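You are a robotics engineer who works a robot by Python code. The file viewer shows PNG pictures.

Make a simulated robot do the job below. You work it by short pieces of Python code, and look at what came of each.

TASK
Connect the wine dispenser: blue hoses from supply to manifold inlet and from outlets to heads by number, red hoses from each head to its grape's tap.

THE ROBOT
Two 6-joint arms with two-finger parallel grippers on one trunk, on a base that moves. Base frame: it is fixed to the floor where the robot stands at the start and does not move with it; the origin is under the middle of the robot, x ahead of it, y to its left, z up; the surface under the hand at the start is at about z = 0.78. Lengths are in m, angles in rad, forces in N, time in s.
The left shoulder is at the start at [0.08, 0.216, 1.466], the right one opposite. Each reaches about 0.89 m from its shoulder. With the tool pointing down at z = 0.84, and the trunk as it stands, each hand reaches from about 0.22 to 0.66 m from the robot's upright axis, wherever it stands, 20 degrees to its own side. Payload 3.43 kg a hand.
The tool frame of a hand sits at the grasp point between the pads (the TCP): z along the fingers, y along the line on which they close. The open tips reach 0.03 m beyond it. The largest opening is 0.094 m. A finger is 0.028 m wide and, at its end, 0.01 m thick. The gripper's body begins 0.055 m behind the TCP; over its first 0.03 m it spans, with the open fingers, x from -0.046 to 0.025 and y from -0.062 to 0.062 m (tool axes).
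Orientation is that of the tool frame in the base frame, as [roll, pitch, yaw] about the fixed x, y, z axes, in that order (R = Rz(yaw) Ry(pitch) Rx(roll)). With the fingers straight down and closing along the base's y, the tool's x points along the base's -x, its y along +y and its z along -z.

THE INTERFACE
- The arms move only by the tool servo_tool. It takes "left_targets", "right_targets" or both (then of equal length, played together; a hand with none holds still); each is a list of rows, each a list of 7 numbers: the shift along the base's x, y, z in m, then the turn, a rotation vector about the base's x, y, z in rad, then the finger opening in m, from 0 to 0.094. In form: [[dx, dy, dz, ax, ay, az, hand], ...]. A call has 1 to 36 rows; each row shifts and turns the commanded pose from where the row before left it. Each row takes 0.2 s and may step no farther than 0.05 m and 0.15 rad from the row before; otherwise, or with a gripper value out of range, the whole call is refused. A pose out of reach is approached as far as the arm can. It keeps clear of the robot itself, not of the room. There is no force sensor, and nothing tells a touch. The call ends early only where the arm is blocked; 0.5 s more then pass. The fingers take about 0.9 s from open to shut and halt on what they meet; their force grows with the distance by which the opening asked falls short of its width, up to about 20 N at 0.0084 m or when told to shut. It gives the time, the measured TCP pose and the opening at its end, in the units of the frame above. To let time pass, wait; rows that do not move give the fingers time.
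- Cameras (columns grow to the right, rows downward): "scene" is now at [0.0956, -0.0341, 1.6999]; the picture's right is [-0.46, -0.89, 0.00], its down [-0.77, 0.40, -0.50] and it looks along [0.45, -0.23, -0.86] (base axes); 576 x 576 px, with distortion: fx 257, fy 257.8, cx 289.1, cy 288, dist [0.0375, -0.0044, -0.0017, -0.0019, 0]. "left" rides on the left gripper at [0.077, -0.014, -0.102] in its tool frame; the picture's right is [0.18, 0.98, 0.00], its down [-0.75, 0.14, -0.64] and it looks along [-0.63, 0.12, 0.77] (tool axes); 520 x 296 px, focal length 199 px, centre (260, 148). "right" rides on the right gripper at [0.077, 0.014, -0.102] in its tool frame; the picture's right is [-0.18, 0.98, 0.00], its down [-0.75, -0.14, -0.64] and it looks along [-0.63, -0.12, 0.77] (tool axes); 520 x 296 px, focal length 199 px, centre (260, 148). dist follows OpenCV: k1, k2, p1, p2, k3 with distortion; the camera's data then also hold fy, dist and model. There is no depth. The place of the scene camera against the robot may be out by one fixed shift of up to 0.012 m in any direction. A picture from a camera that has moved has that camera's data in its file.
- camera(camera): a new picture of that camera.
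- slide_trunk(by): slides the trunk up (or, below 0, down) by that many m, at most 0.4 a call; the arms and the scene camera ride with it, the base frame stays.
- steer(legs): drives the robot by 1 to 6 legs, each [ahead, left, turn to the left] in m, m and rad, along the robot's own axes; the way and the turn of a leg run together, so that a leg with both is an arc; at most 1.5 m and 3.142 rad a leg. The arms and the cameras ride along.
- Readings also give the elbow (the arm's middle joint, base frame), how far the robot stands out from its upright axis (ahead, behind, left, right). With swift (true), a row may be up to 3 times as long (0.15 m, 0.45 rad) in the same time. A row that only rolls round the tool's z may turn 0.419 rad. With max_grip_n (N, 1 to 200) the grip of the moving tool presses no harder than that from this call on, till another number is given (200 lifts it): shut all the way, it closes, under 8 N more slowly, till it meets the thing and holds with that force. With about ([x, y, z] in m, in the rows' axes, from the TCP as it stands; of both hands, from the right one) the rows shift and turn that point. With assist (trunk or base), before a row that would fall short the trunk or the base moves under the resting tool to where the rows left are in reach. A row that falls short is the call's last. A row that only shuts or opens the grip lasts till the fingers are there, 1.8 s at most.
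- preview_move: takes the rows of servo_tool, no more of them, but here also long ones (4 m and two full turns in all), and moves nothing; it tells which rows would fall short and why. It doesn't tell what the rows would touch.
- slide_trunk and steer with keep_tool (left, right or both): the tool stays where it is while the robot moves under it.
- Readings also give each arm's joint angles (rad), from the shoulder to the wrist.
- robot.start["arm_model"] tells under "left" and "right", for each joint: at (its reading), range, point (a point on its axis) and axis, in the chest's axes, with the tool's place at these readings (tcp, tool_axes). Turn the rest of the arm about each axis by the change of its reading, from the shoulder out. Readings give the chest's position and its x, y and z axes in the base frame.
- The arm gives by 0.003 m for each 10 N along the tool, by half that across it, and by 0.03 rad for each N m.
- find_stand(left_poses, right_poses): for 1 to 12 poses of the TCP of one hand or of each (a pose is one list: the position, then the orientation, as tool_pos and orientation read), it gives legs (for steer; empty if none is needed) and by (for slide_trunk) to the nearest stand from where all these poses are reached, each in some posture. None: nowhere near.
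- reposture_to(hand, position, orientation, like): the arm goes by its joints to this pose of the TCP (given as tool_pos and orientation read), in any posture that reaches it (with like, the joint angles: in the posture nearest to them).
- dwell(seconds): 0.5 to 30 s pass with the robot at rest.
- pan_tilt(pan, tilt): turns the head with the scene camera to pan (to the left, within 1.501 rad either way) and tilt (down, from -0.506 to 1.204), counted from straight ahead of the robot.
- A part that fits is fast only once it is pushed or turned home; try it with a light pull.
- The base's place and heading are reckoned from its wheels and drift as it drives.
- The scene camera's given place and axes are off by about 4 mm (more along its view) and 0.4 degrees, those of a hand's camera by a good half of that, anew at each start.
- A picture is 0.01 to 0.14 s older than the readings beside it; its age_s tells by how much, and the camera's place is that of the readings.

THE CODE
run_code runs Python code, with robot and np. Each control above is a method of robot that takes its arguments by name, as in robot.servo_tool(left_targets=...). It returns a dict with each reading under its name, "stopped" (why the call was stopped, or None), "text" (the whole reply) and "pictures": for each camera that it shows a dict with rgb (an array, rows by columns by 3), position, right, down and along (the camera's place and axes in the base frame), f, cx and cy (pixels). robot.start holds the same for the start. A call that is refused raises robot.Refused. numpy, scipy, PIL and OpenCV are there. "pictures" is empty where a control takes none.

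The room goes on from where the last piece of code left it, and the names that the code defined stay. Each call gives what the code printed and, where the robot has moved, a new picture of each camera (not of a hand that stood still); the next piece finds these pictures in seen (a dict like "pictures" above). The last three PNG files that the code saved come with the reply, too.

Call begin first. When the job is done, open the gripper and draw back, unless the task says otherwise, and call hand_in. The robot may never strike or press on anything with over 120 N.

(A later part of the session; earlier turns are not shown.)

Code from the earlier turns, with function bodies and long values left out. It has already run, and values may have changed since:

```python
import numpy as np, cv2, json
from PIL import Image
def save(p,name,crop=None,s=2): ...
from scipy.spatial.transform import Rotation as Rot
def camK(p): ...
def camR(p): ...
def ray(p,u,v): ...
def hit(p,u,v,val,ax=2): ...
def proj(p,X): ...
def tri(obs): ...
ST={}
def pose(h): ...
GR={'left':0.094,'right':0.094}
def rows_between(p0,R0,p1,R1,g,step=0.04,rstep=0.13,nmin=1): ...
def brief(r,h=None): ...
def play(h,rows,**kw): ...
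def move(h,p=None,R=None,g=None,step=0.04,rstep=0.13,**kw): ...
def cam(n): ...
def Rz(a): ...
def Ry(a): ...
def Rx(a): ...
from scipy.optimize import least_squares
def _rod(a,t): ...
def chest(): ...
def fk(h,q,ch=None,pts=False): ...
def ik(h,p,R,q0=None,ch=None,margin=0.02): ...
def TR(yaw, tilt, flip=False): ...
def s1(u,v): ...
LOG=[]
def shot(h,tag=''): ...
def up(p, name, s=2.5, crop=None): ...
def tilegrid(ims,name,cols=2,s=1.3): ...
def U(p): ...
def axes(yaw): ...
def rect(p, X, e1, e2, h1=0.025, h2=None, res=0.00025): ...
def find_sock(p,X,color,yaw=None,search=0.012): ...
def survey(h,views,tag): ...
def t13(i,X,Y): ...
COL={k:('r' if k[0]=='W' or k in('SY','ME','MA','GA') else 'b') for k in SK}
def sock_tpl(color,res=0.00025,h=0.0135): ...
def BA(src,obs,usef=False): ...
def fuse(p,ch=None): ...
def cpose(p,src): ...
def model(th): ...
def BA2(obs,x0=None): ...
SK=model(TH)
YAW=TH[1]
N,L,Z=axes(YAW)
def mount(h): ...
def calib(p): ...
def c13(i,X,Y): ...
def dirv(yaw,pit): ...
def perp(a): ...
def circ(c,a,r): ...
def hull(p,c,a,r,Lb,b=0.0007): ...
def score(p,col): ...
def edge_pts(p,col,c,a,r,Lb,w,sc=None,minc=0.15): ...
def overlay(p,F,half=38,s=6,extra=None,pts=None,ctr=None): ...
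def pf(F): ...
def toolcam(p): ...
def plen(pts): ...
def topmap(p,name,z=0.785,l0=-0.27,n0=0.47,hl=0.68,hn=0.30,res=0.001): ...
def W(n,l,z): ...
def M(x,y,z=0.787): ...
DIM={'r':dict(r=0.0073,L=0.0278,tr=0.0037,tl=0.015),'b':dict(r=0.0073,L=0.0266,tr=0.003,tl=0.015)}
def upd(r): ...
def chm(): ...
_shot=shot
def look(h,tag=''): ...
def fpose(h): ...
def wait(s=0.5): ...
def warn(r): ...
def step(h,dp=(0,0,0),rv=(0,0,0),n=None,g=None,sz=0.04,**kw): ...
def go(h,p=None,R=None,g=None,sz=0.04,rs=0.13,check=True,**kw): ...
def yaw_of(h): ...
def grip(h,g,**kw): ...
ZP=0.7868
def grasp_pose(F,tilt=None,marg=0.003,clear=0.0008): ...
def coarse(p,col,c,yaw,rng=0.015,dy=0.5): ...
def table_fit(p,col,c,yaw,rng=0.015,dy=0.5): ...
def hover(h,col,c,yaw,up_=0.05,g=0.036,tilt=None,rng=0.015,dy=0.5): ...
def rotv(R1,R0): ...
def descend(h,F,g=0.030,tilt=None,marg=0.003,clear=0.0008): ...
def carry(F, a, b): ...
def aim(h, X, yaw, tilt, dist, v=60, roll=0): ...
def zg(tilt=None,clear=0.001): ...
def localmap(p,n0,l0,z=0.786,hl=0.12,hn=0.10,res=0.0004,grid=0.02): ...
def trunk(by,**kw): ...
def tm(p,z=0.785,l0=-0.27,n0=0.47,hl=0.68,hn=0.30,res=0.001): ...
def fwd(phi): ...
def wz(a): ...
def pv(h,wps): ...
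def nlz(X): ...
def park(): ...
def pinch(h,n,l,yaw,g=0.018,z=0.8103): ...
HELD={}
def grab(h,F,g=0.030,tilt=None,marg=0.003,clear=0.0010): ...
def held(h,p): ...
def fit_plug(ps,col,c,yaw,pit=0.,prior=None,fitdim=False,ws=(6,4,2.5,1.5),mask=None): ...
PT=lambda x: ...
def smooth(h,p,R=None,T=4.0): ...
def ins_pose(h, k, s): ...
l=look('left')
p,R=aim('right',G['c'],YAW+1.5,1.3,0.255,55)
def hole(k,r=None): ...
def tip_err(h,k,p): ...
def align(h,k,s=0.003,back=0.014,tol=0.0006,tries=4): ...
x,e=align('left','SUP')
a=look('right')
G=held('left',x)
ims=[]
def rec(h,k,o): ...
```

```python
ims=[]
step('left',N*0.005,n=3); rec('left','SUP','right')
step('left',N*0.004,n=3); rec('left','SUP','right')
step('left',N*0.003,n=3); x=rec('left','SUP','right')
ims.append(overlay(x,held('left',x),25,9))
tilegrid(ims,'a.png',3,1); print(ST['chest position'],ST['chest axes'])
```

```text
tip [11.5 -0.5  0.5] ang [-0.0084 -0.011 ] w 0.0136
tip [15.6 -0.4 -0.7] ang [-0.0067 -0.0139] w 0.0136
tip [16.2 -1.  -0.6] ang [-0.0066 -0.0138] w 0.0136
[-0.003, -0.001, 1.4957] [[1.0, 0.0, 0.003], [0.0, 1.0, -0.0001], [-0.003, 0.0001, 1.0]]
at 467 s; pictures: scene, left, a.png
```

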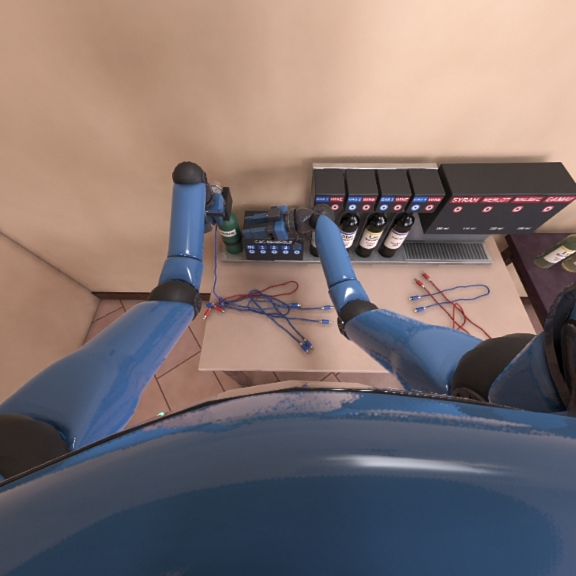

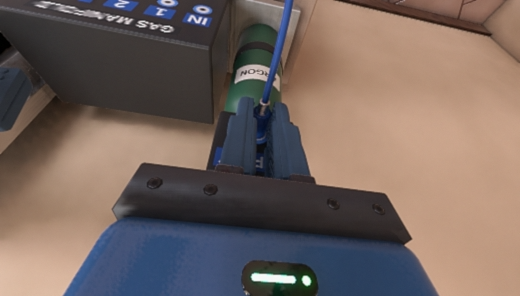

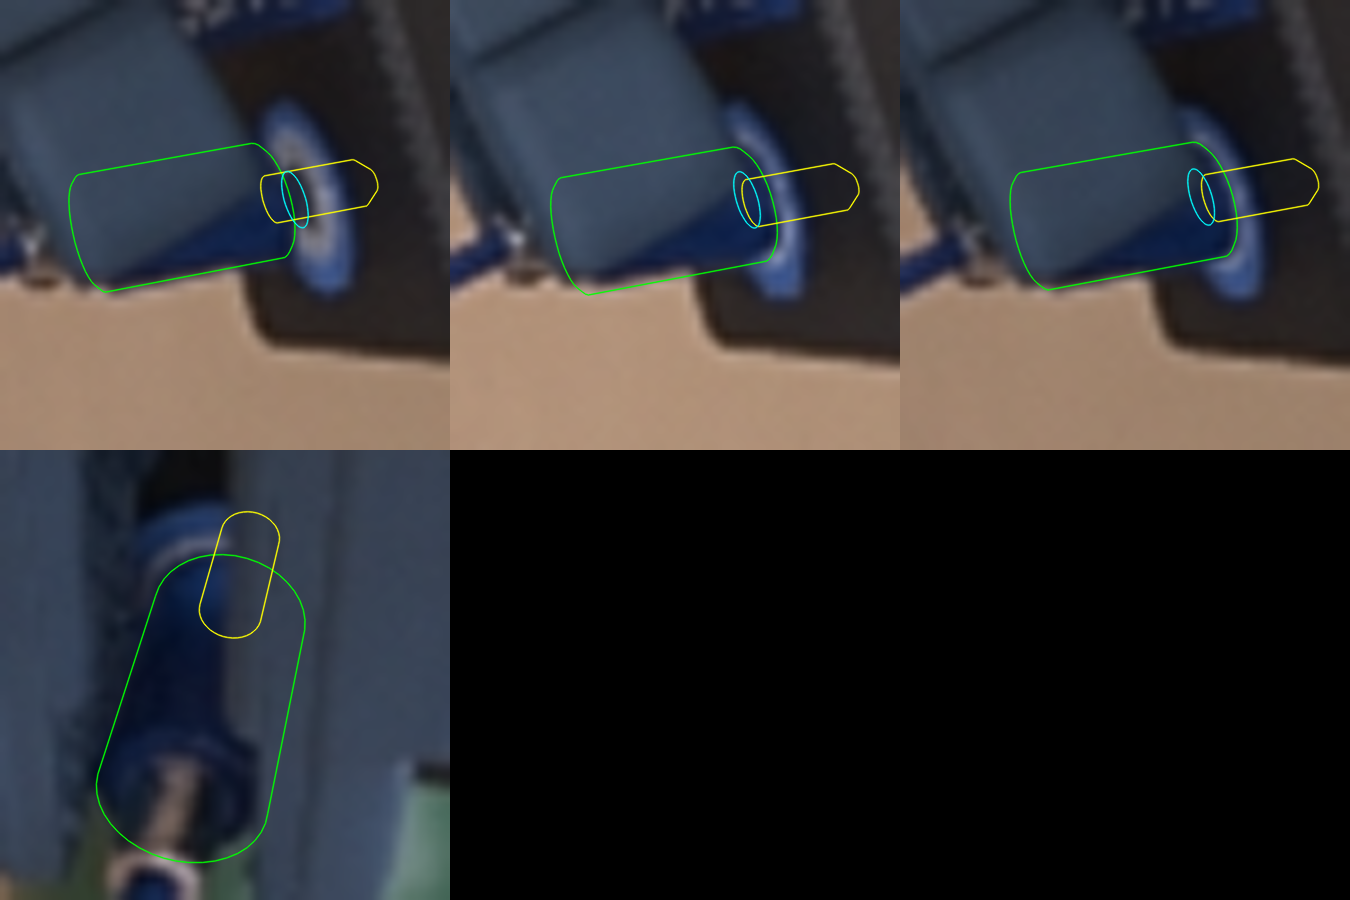

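```python
ims=[]
step('left',N*0.002,n=2); rec('left','SUP','right'); print(ST['chest position'])
step('left',-N*0.010,n=4); rec('left','SUP','right'); print(ST['chest position'])
step('left',-N*0.005,n=4); x=rec('left','SUP','right'); print(ST['chest position'])
tilegrid(ims,'a.png',3,1)
```

```text
tip [16.  -0.9 -1.5] ang [-0.0055 -0.0227] w 0.0136
[-0.0049, 0.0014, 1.4949]
tip [16.  -0.9  0.2] ang [-0.0048 -0.0009] w 0.0136
[0.0001, -0.0006, 1.4961]
tip [15.4 -0.9 -0.9] ang [-0.004   0.0092] w 0.0136
[0.0027, -0.0002, 1.4963]
at 471 s; pictures: scene, right, a.png
```

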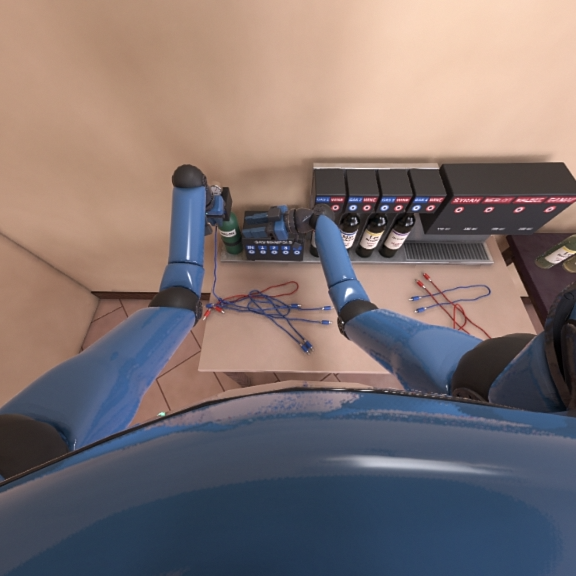

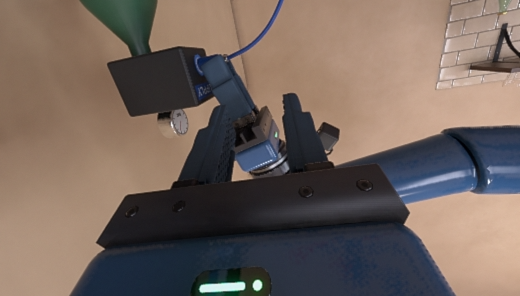

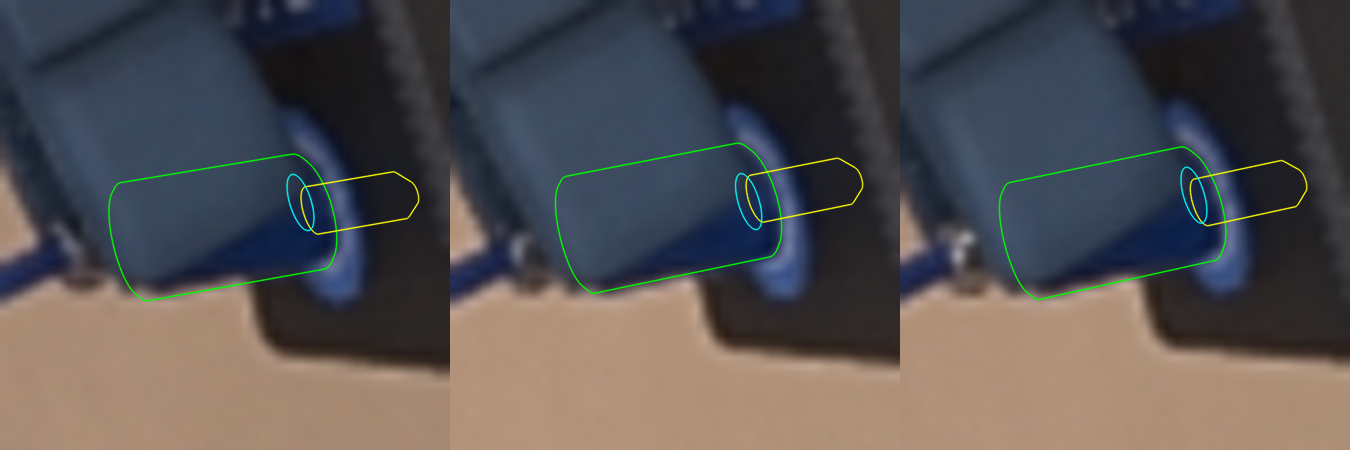

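```python
step('left',N*0.011,n=3); step('left',-N*0.006,n=2); wait(0.5)
grip('left',0.028); step('left',-N*0.012+Z*0.035,n=4); step('left',-N*0.05+Z*0.02); wait(0.5)
a=look('right'); l=look('left')
def seated(k,d=0): 
    D=DIM[COL[k]]; return dict(c=SK[k]-N*(D['L']/2+d),a=N,r=D['r'],L=D['L'],col=COL[k],yaw=YAW,pit=0)
tilegrid([overlay(a,seated('SUP'),30,9),overlay(l,seated('SUP'),30,9)],'a.png',2,1)
go('right',W(0.50,-0.12,1.05),TR(YAW+0.9,0.9)); go('right',W(0.40,-0.45,1.05),TR(YAW+0.3,0.6))
go('left',W(0.48,0.40,1.15),TR(YAW+0.2,0.7))
S=look('scene'); Image.fromarray(tm(S)).save('b.png')
```

```text
at 485 s; pictures: scene, right, left, a.png, b.png
```

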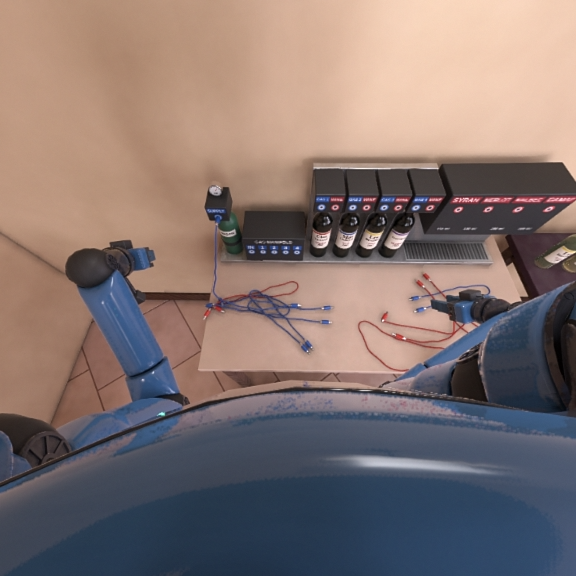

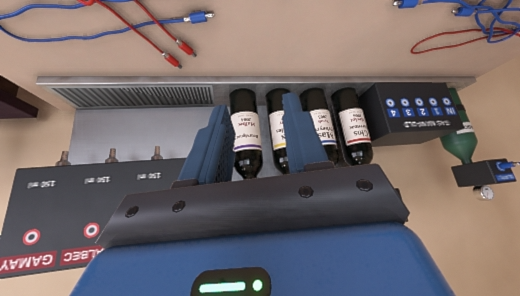

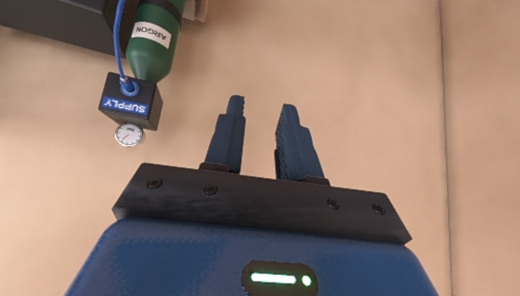

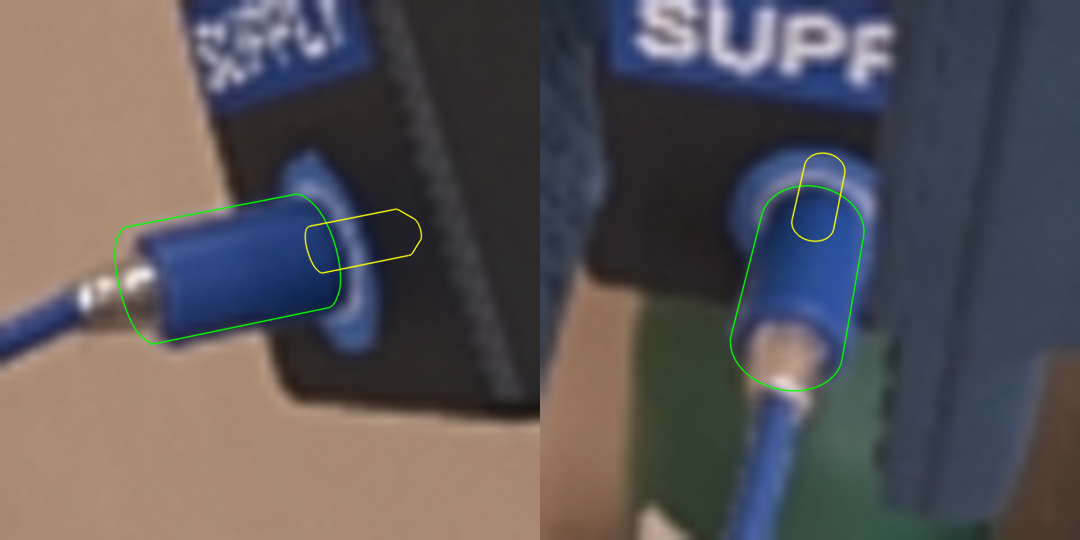

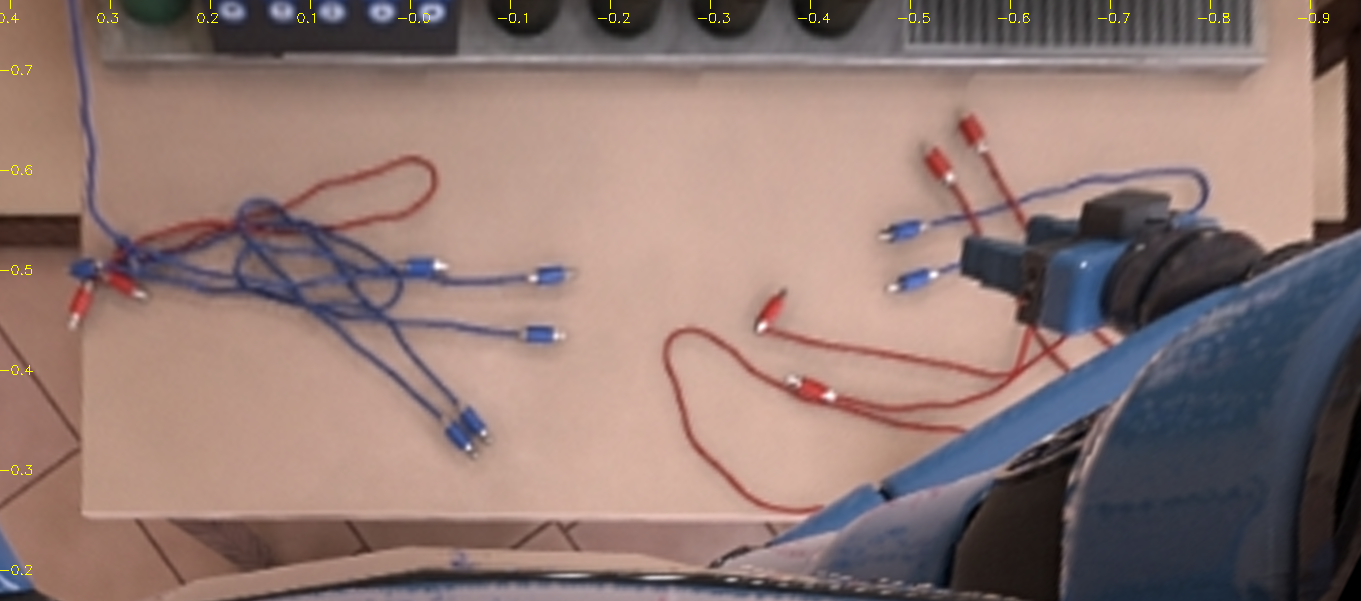

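```python
DIM['b']['L']=0.0256; DIM['b']['tl']=0.0155
def table_fit(p,col,c,yaw,rng=0.015,dy=0.5):
    t,c,y=coarse(p,col,c,yaw,rng,dy)
    return fit_plug([p],col,c,y,0.,prior=PT,ws=(4,2.5,1.5))
go('right',W(0.35,-0.6,1.15),TR(-0.6,0.6))
go('left',W(0.42,0.35,1.15),TR(YAW,0.8)); go('left',W(0.42,0.10,1.13),TR(YAW-0.5,0.7))
trunk(-0.13)
go('left',W(0.48,0.0,0.92),TR(YAW-1.5,0.3))
F,a=hover('left','b',M(421,266),YAW-1.57,g=0.03)
tilegrid([overlay(a,F,60,5),localmap(a,0.505,-0.01,0.785,0.075,0.075,0.00025)],'a.png',2,1)
```

```text
chest z 1.3661 [-0.697, 0.143]
c [ 0.4905 -0.095   0.7868] yaw -1.769 pit 0.001 r 0.0073 L 0.0256 n 35 med 0.39
at 498 s; pictures: scene, right, left, a.png
```

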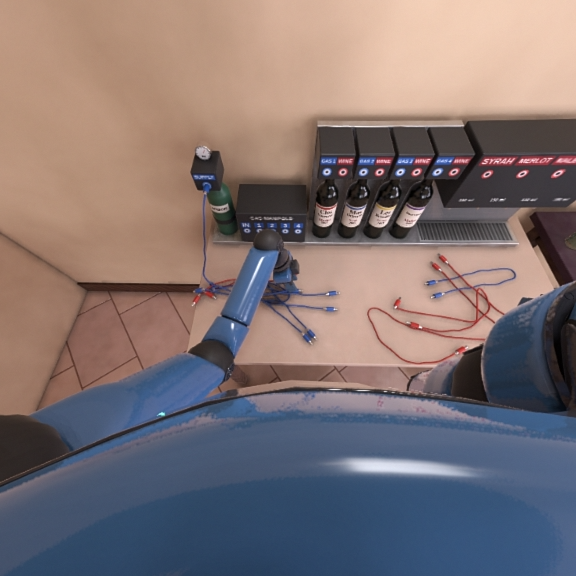

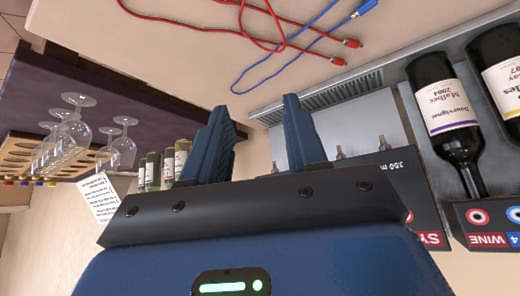

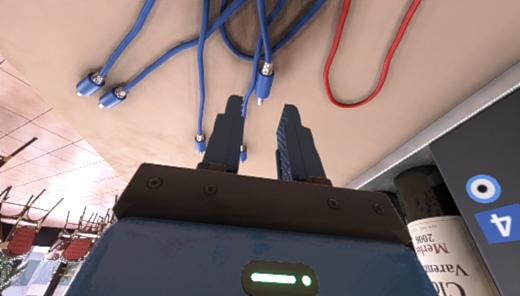

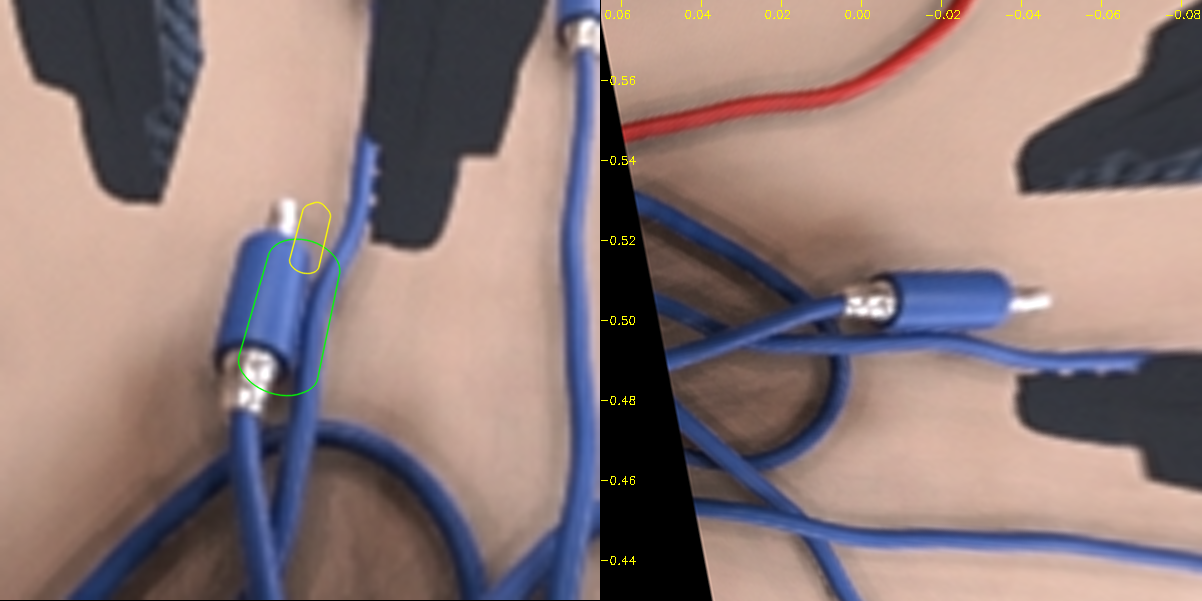

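```python
def sweep(h,n0,l0,n1,l1,yaw,z=0.8105):
    R=TR(yaw,0); go(h,W(n0,l0,z+0.03),R,g=0.0); wait(0.5); a=look(h); step(h,W(n0,l0,z)-a['ftp'],n=3); wait(0.5)
    step(h,W(n1-n0,l1-l0,0),sz=0.008); wait(0.5); step(h,Z*0.04,n=2)
sweep('left',0.511,-0.069,0.473,-0.066,YAW-np.pi/2)
F,a=hover('left','b',W(0.505,-0.019,ZP),YAW-1.57,g=0.03,rng=0.006,dy=0.3)
tilegrid([overlay(a,F,60,5),localmap(a,0.505,-0.01,0.785,0.075,0.075,0.00025)],'a.png',2,1)
```

```text
c [ 0.4938 -0.0968  0.7868] yaw -1.711 pit -0.001 r 0.0073 L 0.0256 n 69 med 0.16
at 506 s; pictures: scene, left, a.png
```

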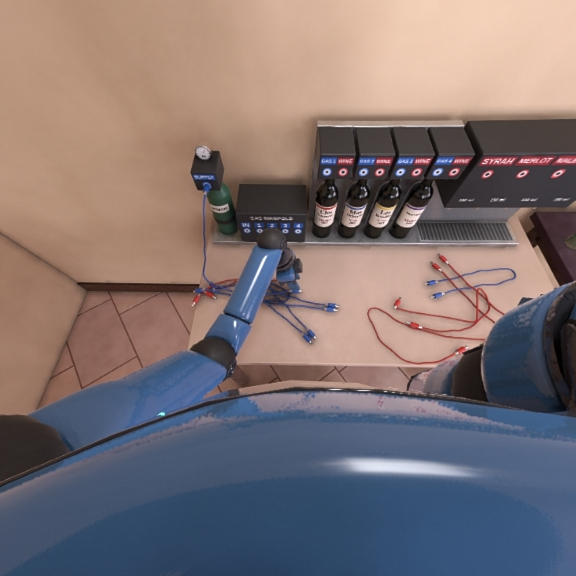

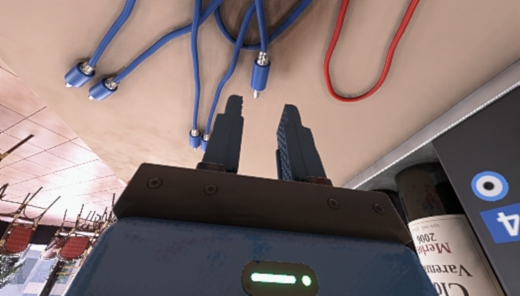

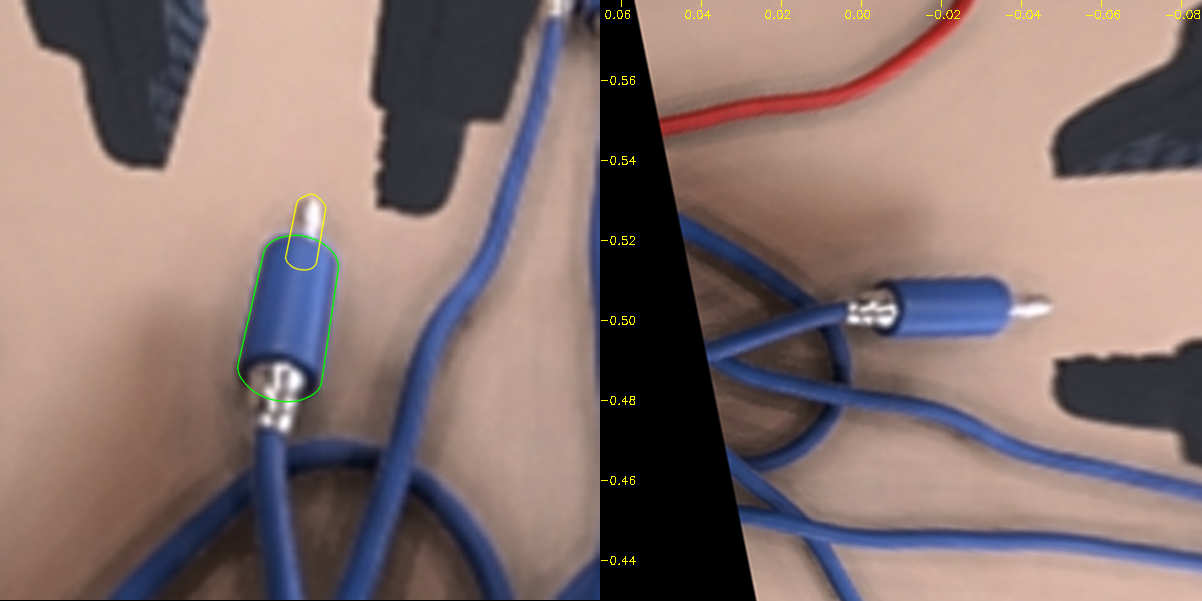

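```python
def grab(h,F,g=0.028,tilt=None,marg=0.0025,clear=0.0008,prior=None):
    prior=prior or PT
    p,R=grasp_pose(F,tilt,marg,clear); go(h,p+Z*0.022,R,g); a=look(h)
    F2=fit_plug([a],F['col'],F['c'],F['yaw'],0.,prior=prior,ws=(3,2,1.5)); pf(F2)
    if np.linalg.norm(F2['c']-F['c'])>0.004 or abs(F2['yaw']-F['yaw'])>0.12: print('second fit differs'); return [overlay(a,F2)]
    p,R=grasp_pose(F2,tilt,marg,clear)
    step(h,p+Z*0.004-a['ftp'],rotv(R,a['ftR']),n=3); wait(0.5); b=look(h); print('err',nlz(b['ftp']-p))
    step(h,p-b['ftp'],n=2); wait(0.5); b=look(h); print('err',nlz(b['ftp']-p))
    if b['ftp'][2]-p[2]>0.0012: step(h,-Z*(b['ftp'][2]-p[2]),n=2); wait(0.5); b=look(h); print('err',nlz(b['ftp']-p))
    F3=fit_plug([b],F2['col'],F2['c'],F2['yaw'],0.,prior=prior,ws=(2,1.5)); pf(F3)
    w=grip(h,0.0); c=look(h)
    ct=b['ftR'].T@(F3['c']-b['ftp']); at=b['ftR'].T@dirv(F3['yaw'],0); print('w',w,'ct',ct,'at',at)
    ct[1]=0; at[1]=0; at/=np.linalg.norm(at); HELD[h]=dict(ct=ct,at=at,col=F2['col'],r=F2['r'],L=F2['L'])
    step(h,Z*0.03,n=3); wait(0.5); d=look(h); print('w',ST[h+'_gripper_width']); HELD[h]['ref']=d
    return [overlay(b,F3),overlay(d,held(h,d))]
tilegrid(grab('left',F,g=0.022),'a.png',2,1)
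```

```text
c [ 0.4937 -0.0974  0.7868] yaw -1.712 pit -0.001 r 0.0073 L 0.0256 n 70 med 0.13
err [ 0.0001 -0.0002  0.0048]
err [-0.      0.0005  0.003 ]
err [0.0003 0.0006 0.0026]
c [ 0.4913 -0.0985  0.7868] yaw -1.711 pit -0.000 r 0.0073 L 0.0256 n 36 med 0.08
w 0.0139 ct [-0.0048 -0.0025  0.0318] at [-0.9548 -0.0036  0.2974]
w 0.0139
at 515 s; pictures: scene, left, a.png
```

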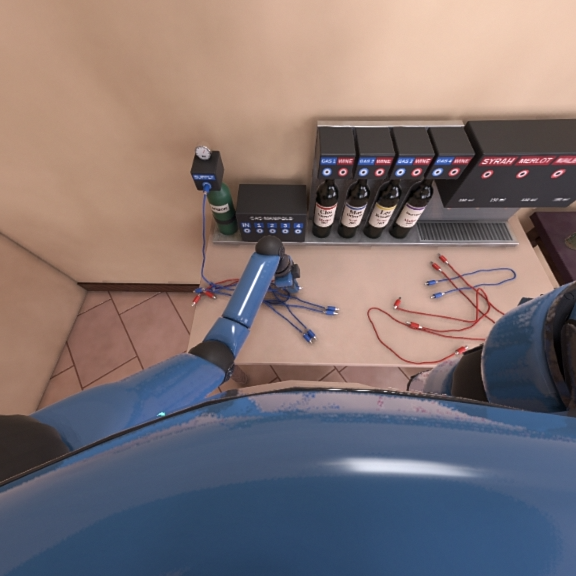

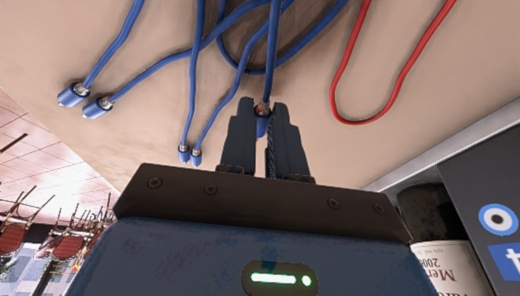

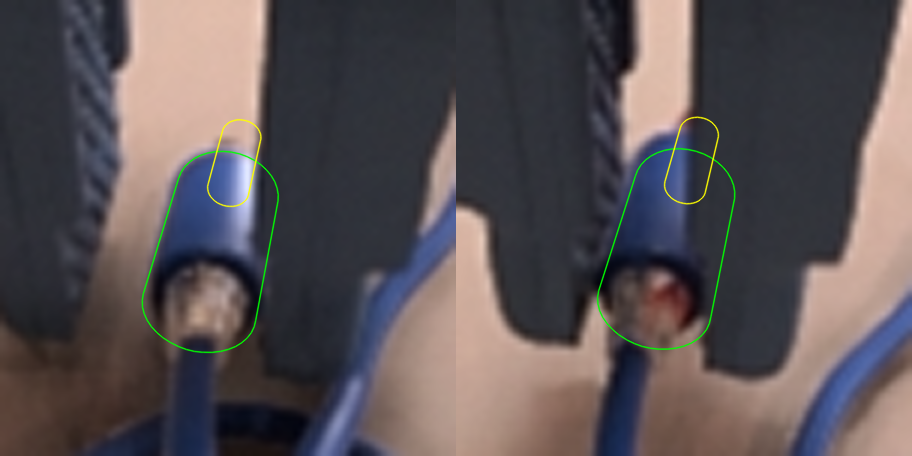

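```python
def occl_mask(x,G):
    # drops edge points that the fingers of the hand in picture x hide or nearly hide
    w=x['w']/2
    def m(p,P):
        keep=[]
        for u,v in P:
            o,d=ray(p,u,v); nn=np.cross(G['a'],np.cross(G['c']-o,G['a'])); t=(G['c']-o)@nn/(d@nn)
            o=x['ftR'].T@(o-x['ftp']); d=x['ftR'].T@d; hid=False
            for sg in(1,-1):
                lo=np.array([-0.0155,min(sg*(w-0.001),sg*(w+0.02)),-0.06]); hi=np.array([0.0155,max(sg*(w-0.001),sg*(w+0.02)),0.0315])
                t1=(lo-o)/d; t2=(hi-o)/d; tn=np.minimum(t1,t2).max(); tf=np.maximum(t1,t2).min()
                if tn<tf and tn<t-0.002: hid=True
            keep.append(not hid)
        return P[np.array(keep,bool)] if len(P) else P
    return m
def side_fit(h,x,views,ws=(4,3,2,1.5),G=None):
    G=G or held(h,x); yv=x['ftR'][:,1]
    for w in ws:
        pr=lambda y:[((y[:3]-x['ftp'])@yv)/0.0003,(dirv(y[3],y[4])@yv)/0.004,(y[4]-G['pit'])/0.3]
        G=fit_plug([x]+views,G['col'],G['c'],G['yaw'],G['pit'],prior=pr,ws=(w,),mask=occl_mask(x,G))
    ct=x['ftR'].T@(G['c']-x['ftp']); at=x['ftR'].T@G['a']; print('fit ct',ct,'at',at,'was',HELD[h]['ct'],HELD[h]['at'],G['n'],G['med'])
    return G,ct,at
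def adopt(h,ct,at):
    ct=ct.copy(); at=at.copy(); ct[1]=0; at[1]=0; HELD[h]['ct']=ct; HELD[h]['at']=at/np.linalg.norm(at)
go('left',W(0.50,0.02,0.93),TR(YAW-1.2,0.3),sz=0.03)
go('left',W(0.52,0.06,0.98),TR(YAW-0.6,0.4),sz=0.03); x=look('left'); G=held('left',x)
p,R=aim('right',G['c'],YAW+1.35,1.25,0.215,55); print(nlz(p),ik('right',p,R))
go('right',W(0.45,-0.25,1.03),TR(YAW+0.8,0.9)); go('right',p,R); a=look('right'); x=look('left')
G,ct,at=side_fit('left',x,[a])
tilegrid([overlay(a,G,30,10,pts=G['pts'][1]),overlay(x,G,30,10,pts=G['pts'][0])],'a.png',2,1)
```

```text
[ 0.5212 -0.0366  1.0058] (array([ 0.23  ,  0.0464,  0.    ,  1.8432,  1.2195, -1.5352, -1.2217]), np.float64(1.709822224911092e-11))
fit ct [-0.0046  0.      0.028 ] at [-0.9504  0.      0.311 ] was [-0.0048  0.      0.0318] [-0.9548  0.      0.2974] 45 0.09181288846866938
at 524 s; pictures: scene, right, left, a.png
```

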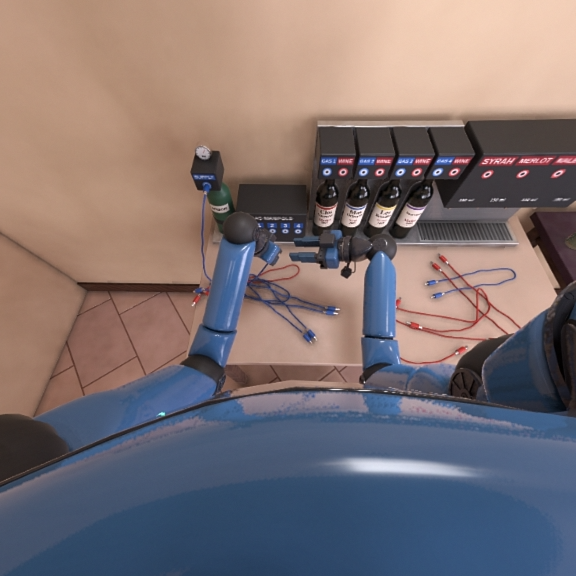

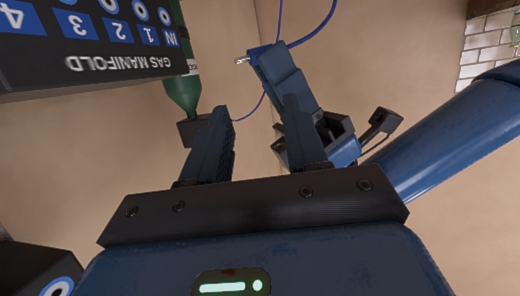

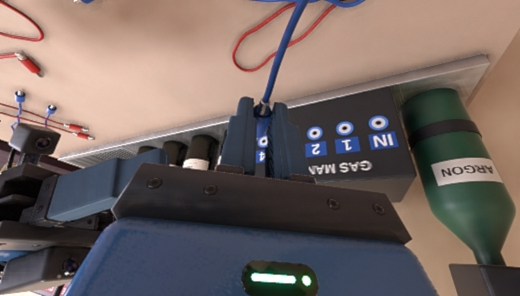

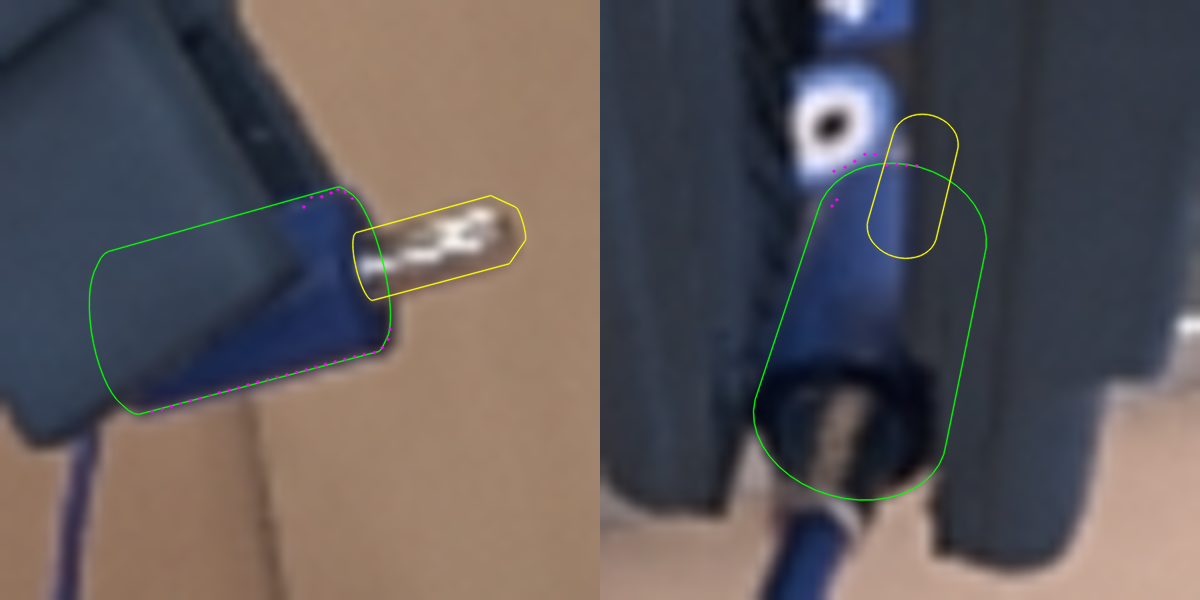

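```python
adopt('left',ct+np.array([0,0,0.0003]),at)
LOADED=[False]
_upd=upd
def upd(r):
    if not LOADED[0]: return _upd(r)
    for k,v in r.items():
        if k!='pictures': ST[k]=v
    return r
def lookL(h):
    p=_shot(h); p['ch']=chest() if LOADED[0] else chm(); return calib(p)
def align(h,k,s=0.004,tol=0.0009):
    p,R=ins_pose(h,k,s+0.022); go(h,p,R,sz=0.02); x=look(h); e,an=tip_err(h,k,x); print('tip',np.round(e*1000,1),an)
    step(h,N*(-s-0.010-e[0])-L*e[1]-Z*e[2],rotv(R,x['ftR']),n=3); wait(0.5); x=look(h); e,an=tip_err(h,k,x); print('tip',np.round(e*1000,1),an)
    step(h,N*(-s-e[0])-0.6*(L*e[1]+Z*e[2]),n=3); wait(0.5)
    for t in range(3):
        x=look(h); e,an=tip_err(h,k,x); print('tip',np.round(e*1000,1),an)
        if np.hypot(e[1],e[2])<tol or t==2: break
        step(h,-N*0.010-0.65*(L*e[1]+Z*e[2]),n=2); step(h,N*(0.010+0.5*(-s-e[0])),n=3); wait(0.5)
    return x,e
def push(h,k,e,over=0.010):
    tl=DIM[COL[k]]['tl']; LOADED[0]=True; cmd=e[0]; ok=False; c0=chm()[0]
    def st(d,lat=np.zeros(3),n=3):
        nonlocal cmd
        step(h,N*d+lat,n=n); wait(0.5); cmd+=d; x=lookL(h); e,an=tip_err(h,k,x)
        print('cmd %.1f'%(cmd*1000),'tip',np.round(e*1000,1),'ang',an,'lean %.1f'%((chest()[0]-c0)@N*1000),'w',ST[h+'_gripper_width']); return x,e
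    try:
        x,e=st(0.008-cmd,-0.4*(L*e[1]+Z*e[2]),4)
        if e[0]<0.0028:
            print('tip not in; backing off'); x,e=st(-0.016); return False,x
        x,e=st(0.016-cmd,n=4)
        x,e=st(tl+over-cmd,n=4); xs=x; e1=e
        x,e=st(e1[0]-0.004-cmd,n=5)
        ok=e1[0]>tl-0.0015 and e[0]>e1[0]-0.0022
        x,e=st(e1[0]+0.006-cmd,n=3); x,e=st(e1[0]+0.0005-cmd,n=2)
    finally: LOADED[0]=False
    return ok,x
def release(h,g=0.026):
    grip(h,g); step(h,-N*0.010+Z*0.032,n=4); step(h,-N*0.04+Z*0.015); wait(0.5); return look(h)
go('right',W(0.50,-0.15,1.0),TR(YAW+1.2,1.0))
p,R=ins_pose('left','IN',0.07); go('left',p+Z*0.02,R,sz=0.03)
x,e=align('left','IN')
p,R=aim('right',SK['IN']-N*0.02,YAW+1.25,0.95,0.25,55); print(nlz(p),ik('right',p,R))
go('right',p,R); a=look('right'); G=held('left',x)
tilegrid([overlay(a,G,35,9,extra=[hole('IN')],ctr=G['c']+N*0.015),overlay(x,G,35,9,extra=[hole('IN')],ctr=G['c']+N*0.015)],'a.png',2,1)
```

```text
tip [-24.4   0.1  -1.8] [-0.0001  0.    ]
tip [-14.4  -0.1   0.3] [-0.0005 -0.001 ]
tip [-5.   0.1  0.3] [-0.0003 -0.0002]
[0.6568 0.0611 0.9567] (array([-0.0483,  0.4244,  0.    ,  1.3451,  0.8234, -1.2797, -1.0846]), np.float64(1.792185668854213e-09))
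at 534 s; pictures: scene, right, left, a.png
```

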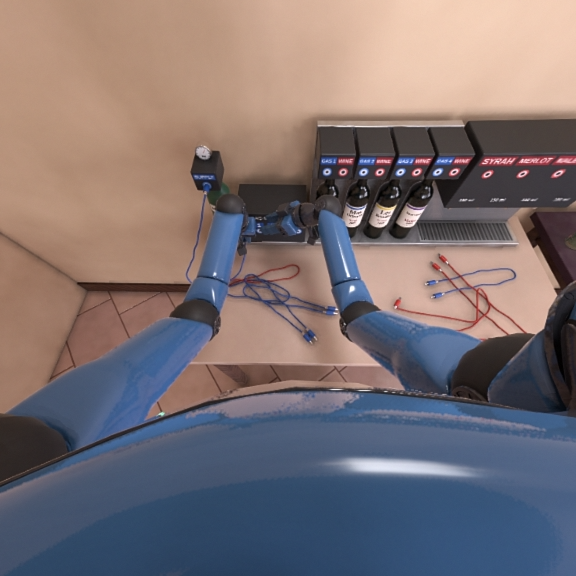

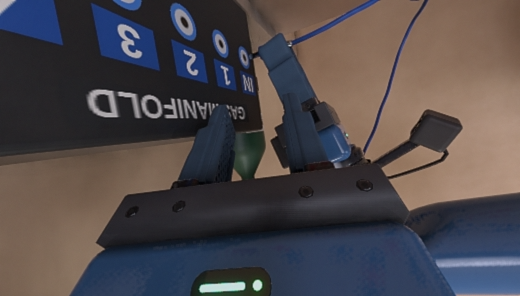

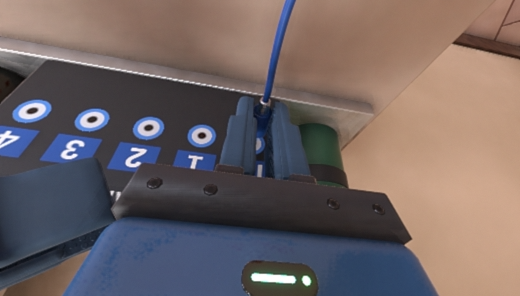

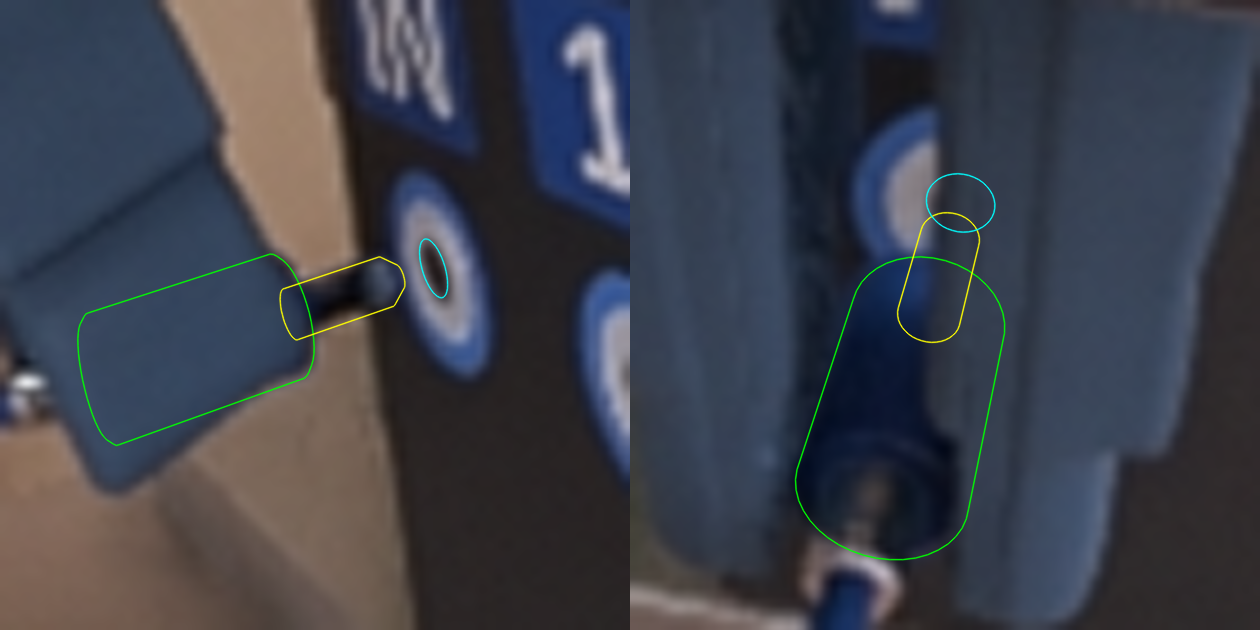

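```python
BOX=[((0.705,-0.05,0.78),(0.9,0.187,0.945)),((0.705,0.213,1.04),(0.9,0.283,1.105)),((0.725,0.205,0.78),(0.9,0.29,1.15)),((0.705,-0.465,1.088),(0.9,-0.068,1.16)),((0.722,-0.465,0.78),(0.9,-0.068,1.09)),((0.705,-0.86,0.97),(0.9,-0.478,1.168)),((0.735,-0.86,0.78),(0.9,-0.478,0.97)),((0.70,-0.86,0.7),(0.9,0.31,0.80)),((0.255,-0.90,0.70),(0.92,0.33,0.7785))]
def hand_pts(h,w):
    B=lambda xs,ys,zs:[(a,b,c) for a in xs for b in ys for c in zs]; sg=-1 if h=='left' else 1
    P=B((-.014,.014),(-w/2-.01,w/2+.01),(.03,0))+B((-.014,.014),(-w/2-.02,w/2+.02),(-.03,))
    P+=B((-.046,-.01,.025),(-.062,-.03,0,.03,.062),(-.055,-.085))+B((-.04,0,.035),(-.06,0,.06),(-.12,))+B((-.05,.05),(-.035,.035),(-.17,-.21,-.25))+B((0,),(-.06,.06),(-.17,-.21,-.25))
    P+=B((.065,.105),(sg*.015-.022,sg*.015+.022),(-.095,-.13))
    return np.array(P)
def clearance(h,p,R,w=None):
    P=hand_pts(h,max(ST[h+'_gripper_width'],GR[h]) if w is None else w)@R.T+p; Q=np.stack([P@N,P@L,P[:,2]],1)-OFF
    best=1
    for lo,hi in BOX:
        d=np.maximum(np.array(lo)-Q,Q-np.array(hi)); best=min(best,(np.linalg.norm(np.maximum(d,0),axis=1)+np.minimum(d.max(1),0)).min())
    return best
OFF=np.zeros(3)
def safe(h,p,R,lim):
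    p0,R0_=fpose(h); rv=rotv(R,R0_); c0=clearance(h,p0,R0_)
    for s in np.linspace(0,1,25)[1:]:
        c=clearance(h,p0+(np.array(p)-p0)*s,Rot.from_rotvec(rv*s).as_matrix()@R0_)
        if c<min(lim,c0-0.0005): raise RuntimeError('clearance %.4f at %.2f'%(c,s))
_go=go; _smooth=smooth
def go(h,p=None,R=None,g=None,lim=0.008,**kw):
    p0,R0_=fpose(h); safe(h,p0 if p is None else p,R0_ if R is None else R,lim); return _go(h,p,R,g,**kw)
def smooth(h,p,R=None,T=4.0,lim=0.008):
    safe(h,p,fpose(h)[1] if R is None else R,lim); return _smooth(h,p,R,T)
print(clearance('right',*fpose('right')),clearance('left',*ins_pose('left','IN',-0.0155)))
step('right',-N*0.03-L*0.02)
ok,x=push('left','IN',e); print(ok); a=look('right')
tilegrid([overlay(a,seated('IN'),35,9),overlay(x,seated('IN'),35,9)],'a.png',2,1)
```

```text
0.011059659530596119 0.0033969734029757337
cmd 8.0 tip [ 2.7  1.4 -0.4] ang [ 0.0001 -0.0133] lean -2.0 w 0.0139
tip not in; backing off
cmd -8.0 tip [-7.8  1.1  0.6] ang [-0.0007  0.0002] lean -0.8 w 0.0139
False
at 538 s; pictures: scene, right, left, a.png
```

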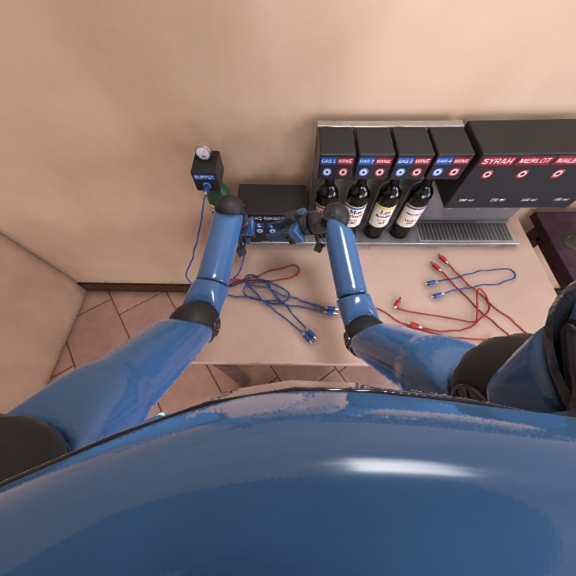

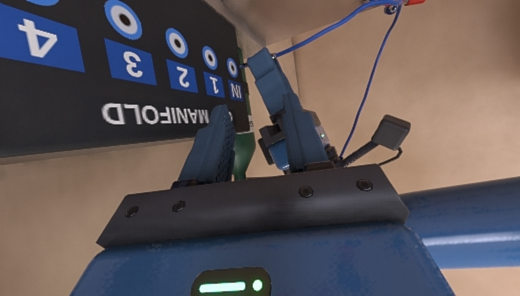

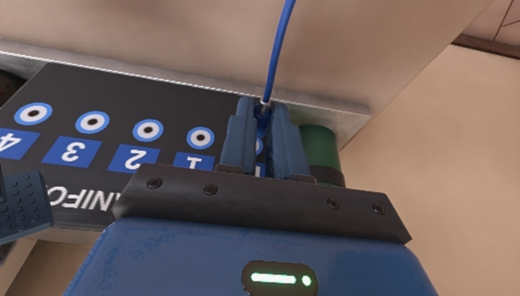

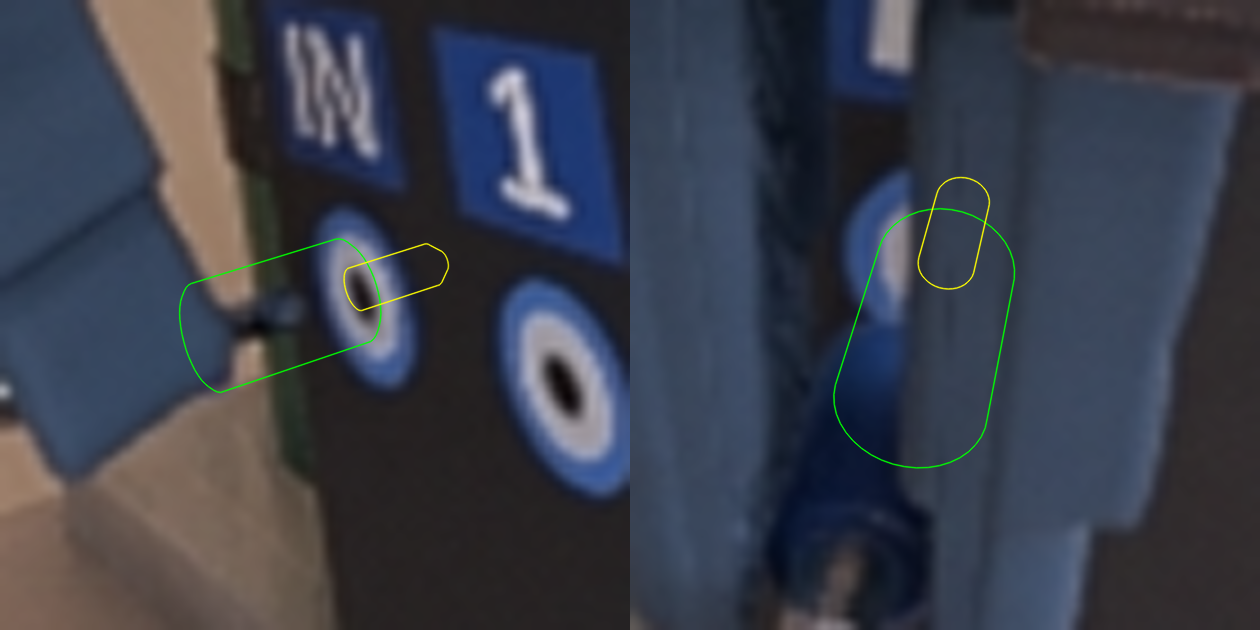

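```python
USED={'SUP'}
def refine(p,verbose=False,sp=0.0006,sr=0.0012,search=0.004,thr=0.93):
    ob=[]
    for k,X in SK.items():
        if k in USED or np.linalg.norm(X-p['position'])>0.33: continue
        f=find_sock(p,X,COL[k],search=search)
        if f and f[1]>thr: ob.append((k,f[0]))
    q=dict(p); q['nob']=len(ob)
    if not ob: return q
    t,Rm=mount(p['hand'])
    def mk(x):
        tR=Rot.from_rotvec(x[3:]).as_matrix()@p['ftR']; tp=p['ftp']+x[:3]; R=tR@Rm
        q.update(position=tp+tR@t,right=R[:,0],down=R[:,1],along=R[:,2],ftp=tp,ftR=tR); return q
    def res(x):
        c=mk(x); return np.r_[np.concatenate([(proj(c,SK[k])-uv)/0.15 for k,uv in ob]),x[:3]/sp,x[3:]/sr]
    s=least_squares(res,np.zeros(6),x_scale=0.001); mk(s.x)
    if verbose: print([k for k,_ in ob],np.round(nlz(s.x[:3])*1000,1),s.x[3:],'res',np.round(np.abs(s.fun[:-6]).max()*0.15,2))
    return q
for p in LOG[-9:]:
    if p['hand']=='left':
        c=calib(p); q=refine(c,True); print(p['id'],np.round(tip_err('left','IN',c)[0]*1000,1),np.round(tip_err('left','IN',q)[0]*1000,1))
tilegrid([overlay(q,held('left',q),30,10,extra=[hole('IN'),hole('IN',0.009),hole('IN',0.0125)],ctr=SK['IN']-N*0.02)],'a.png',1,1)
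```

```text
150 [-148.3 -123.    91.6] [-148.3 -123.    91.6]
['M1', 'M2', 'M3', 'M4'] [-0.2  0.6  0.1] [ 0.0006 -0.0001 -0.0006] res 0.09
151 [-24.4   0.1  -1.8] [-24.7   0.7  -1.8]
['M1', 'M2', 'M3', 'M4'] [-0.1  0.6  0.3] [ 0.0003 -0.0001 -0.0004] res 0.07
152 [-14.4  -0.1   0.3] [-14.5   0.5   0.5]
['M1', 'M2', 'M3', 'M4'] [0.1 0.9 0.3] [ 0.0005 -0.0001 -0.0005] res 0.08
153 [-5.   0.1  0.3] [-4.9  1.   0.6]
['M1', 'M2', 'M3', 'M4'] [-0.5  1.  -0.3] [ 0.0007 -0.     -0.0008] res 0.09
155 [ 2.7  1.4 -0.4] [ 2.2  2.3 -0.7]
['M1', 'M2', 'M3', 'M4'] [-0.3  1.5 -0.4] [ 0.0005  0.     -0.0003] res 0.06
156 [-7.8  1.1  0.6] [-8.   2.6  0.2]
at 538 s; pictures: a.png
```

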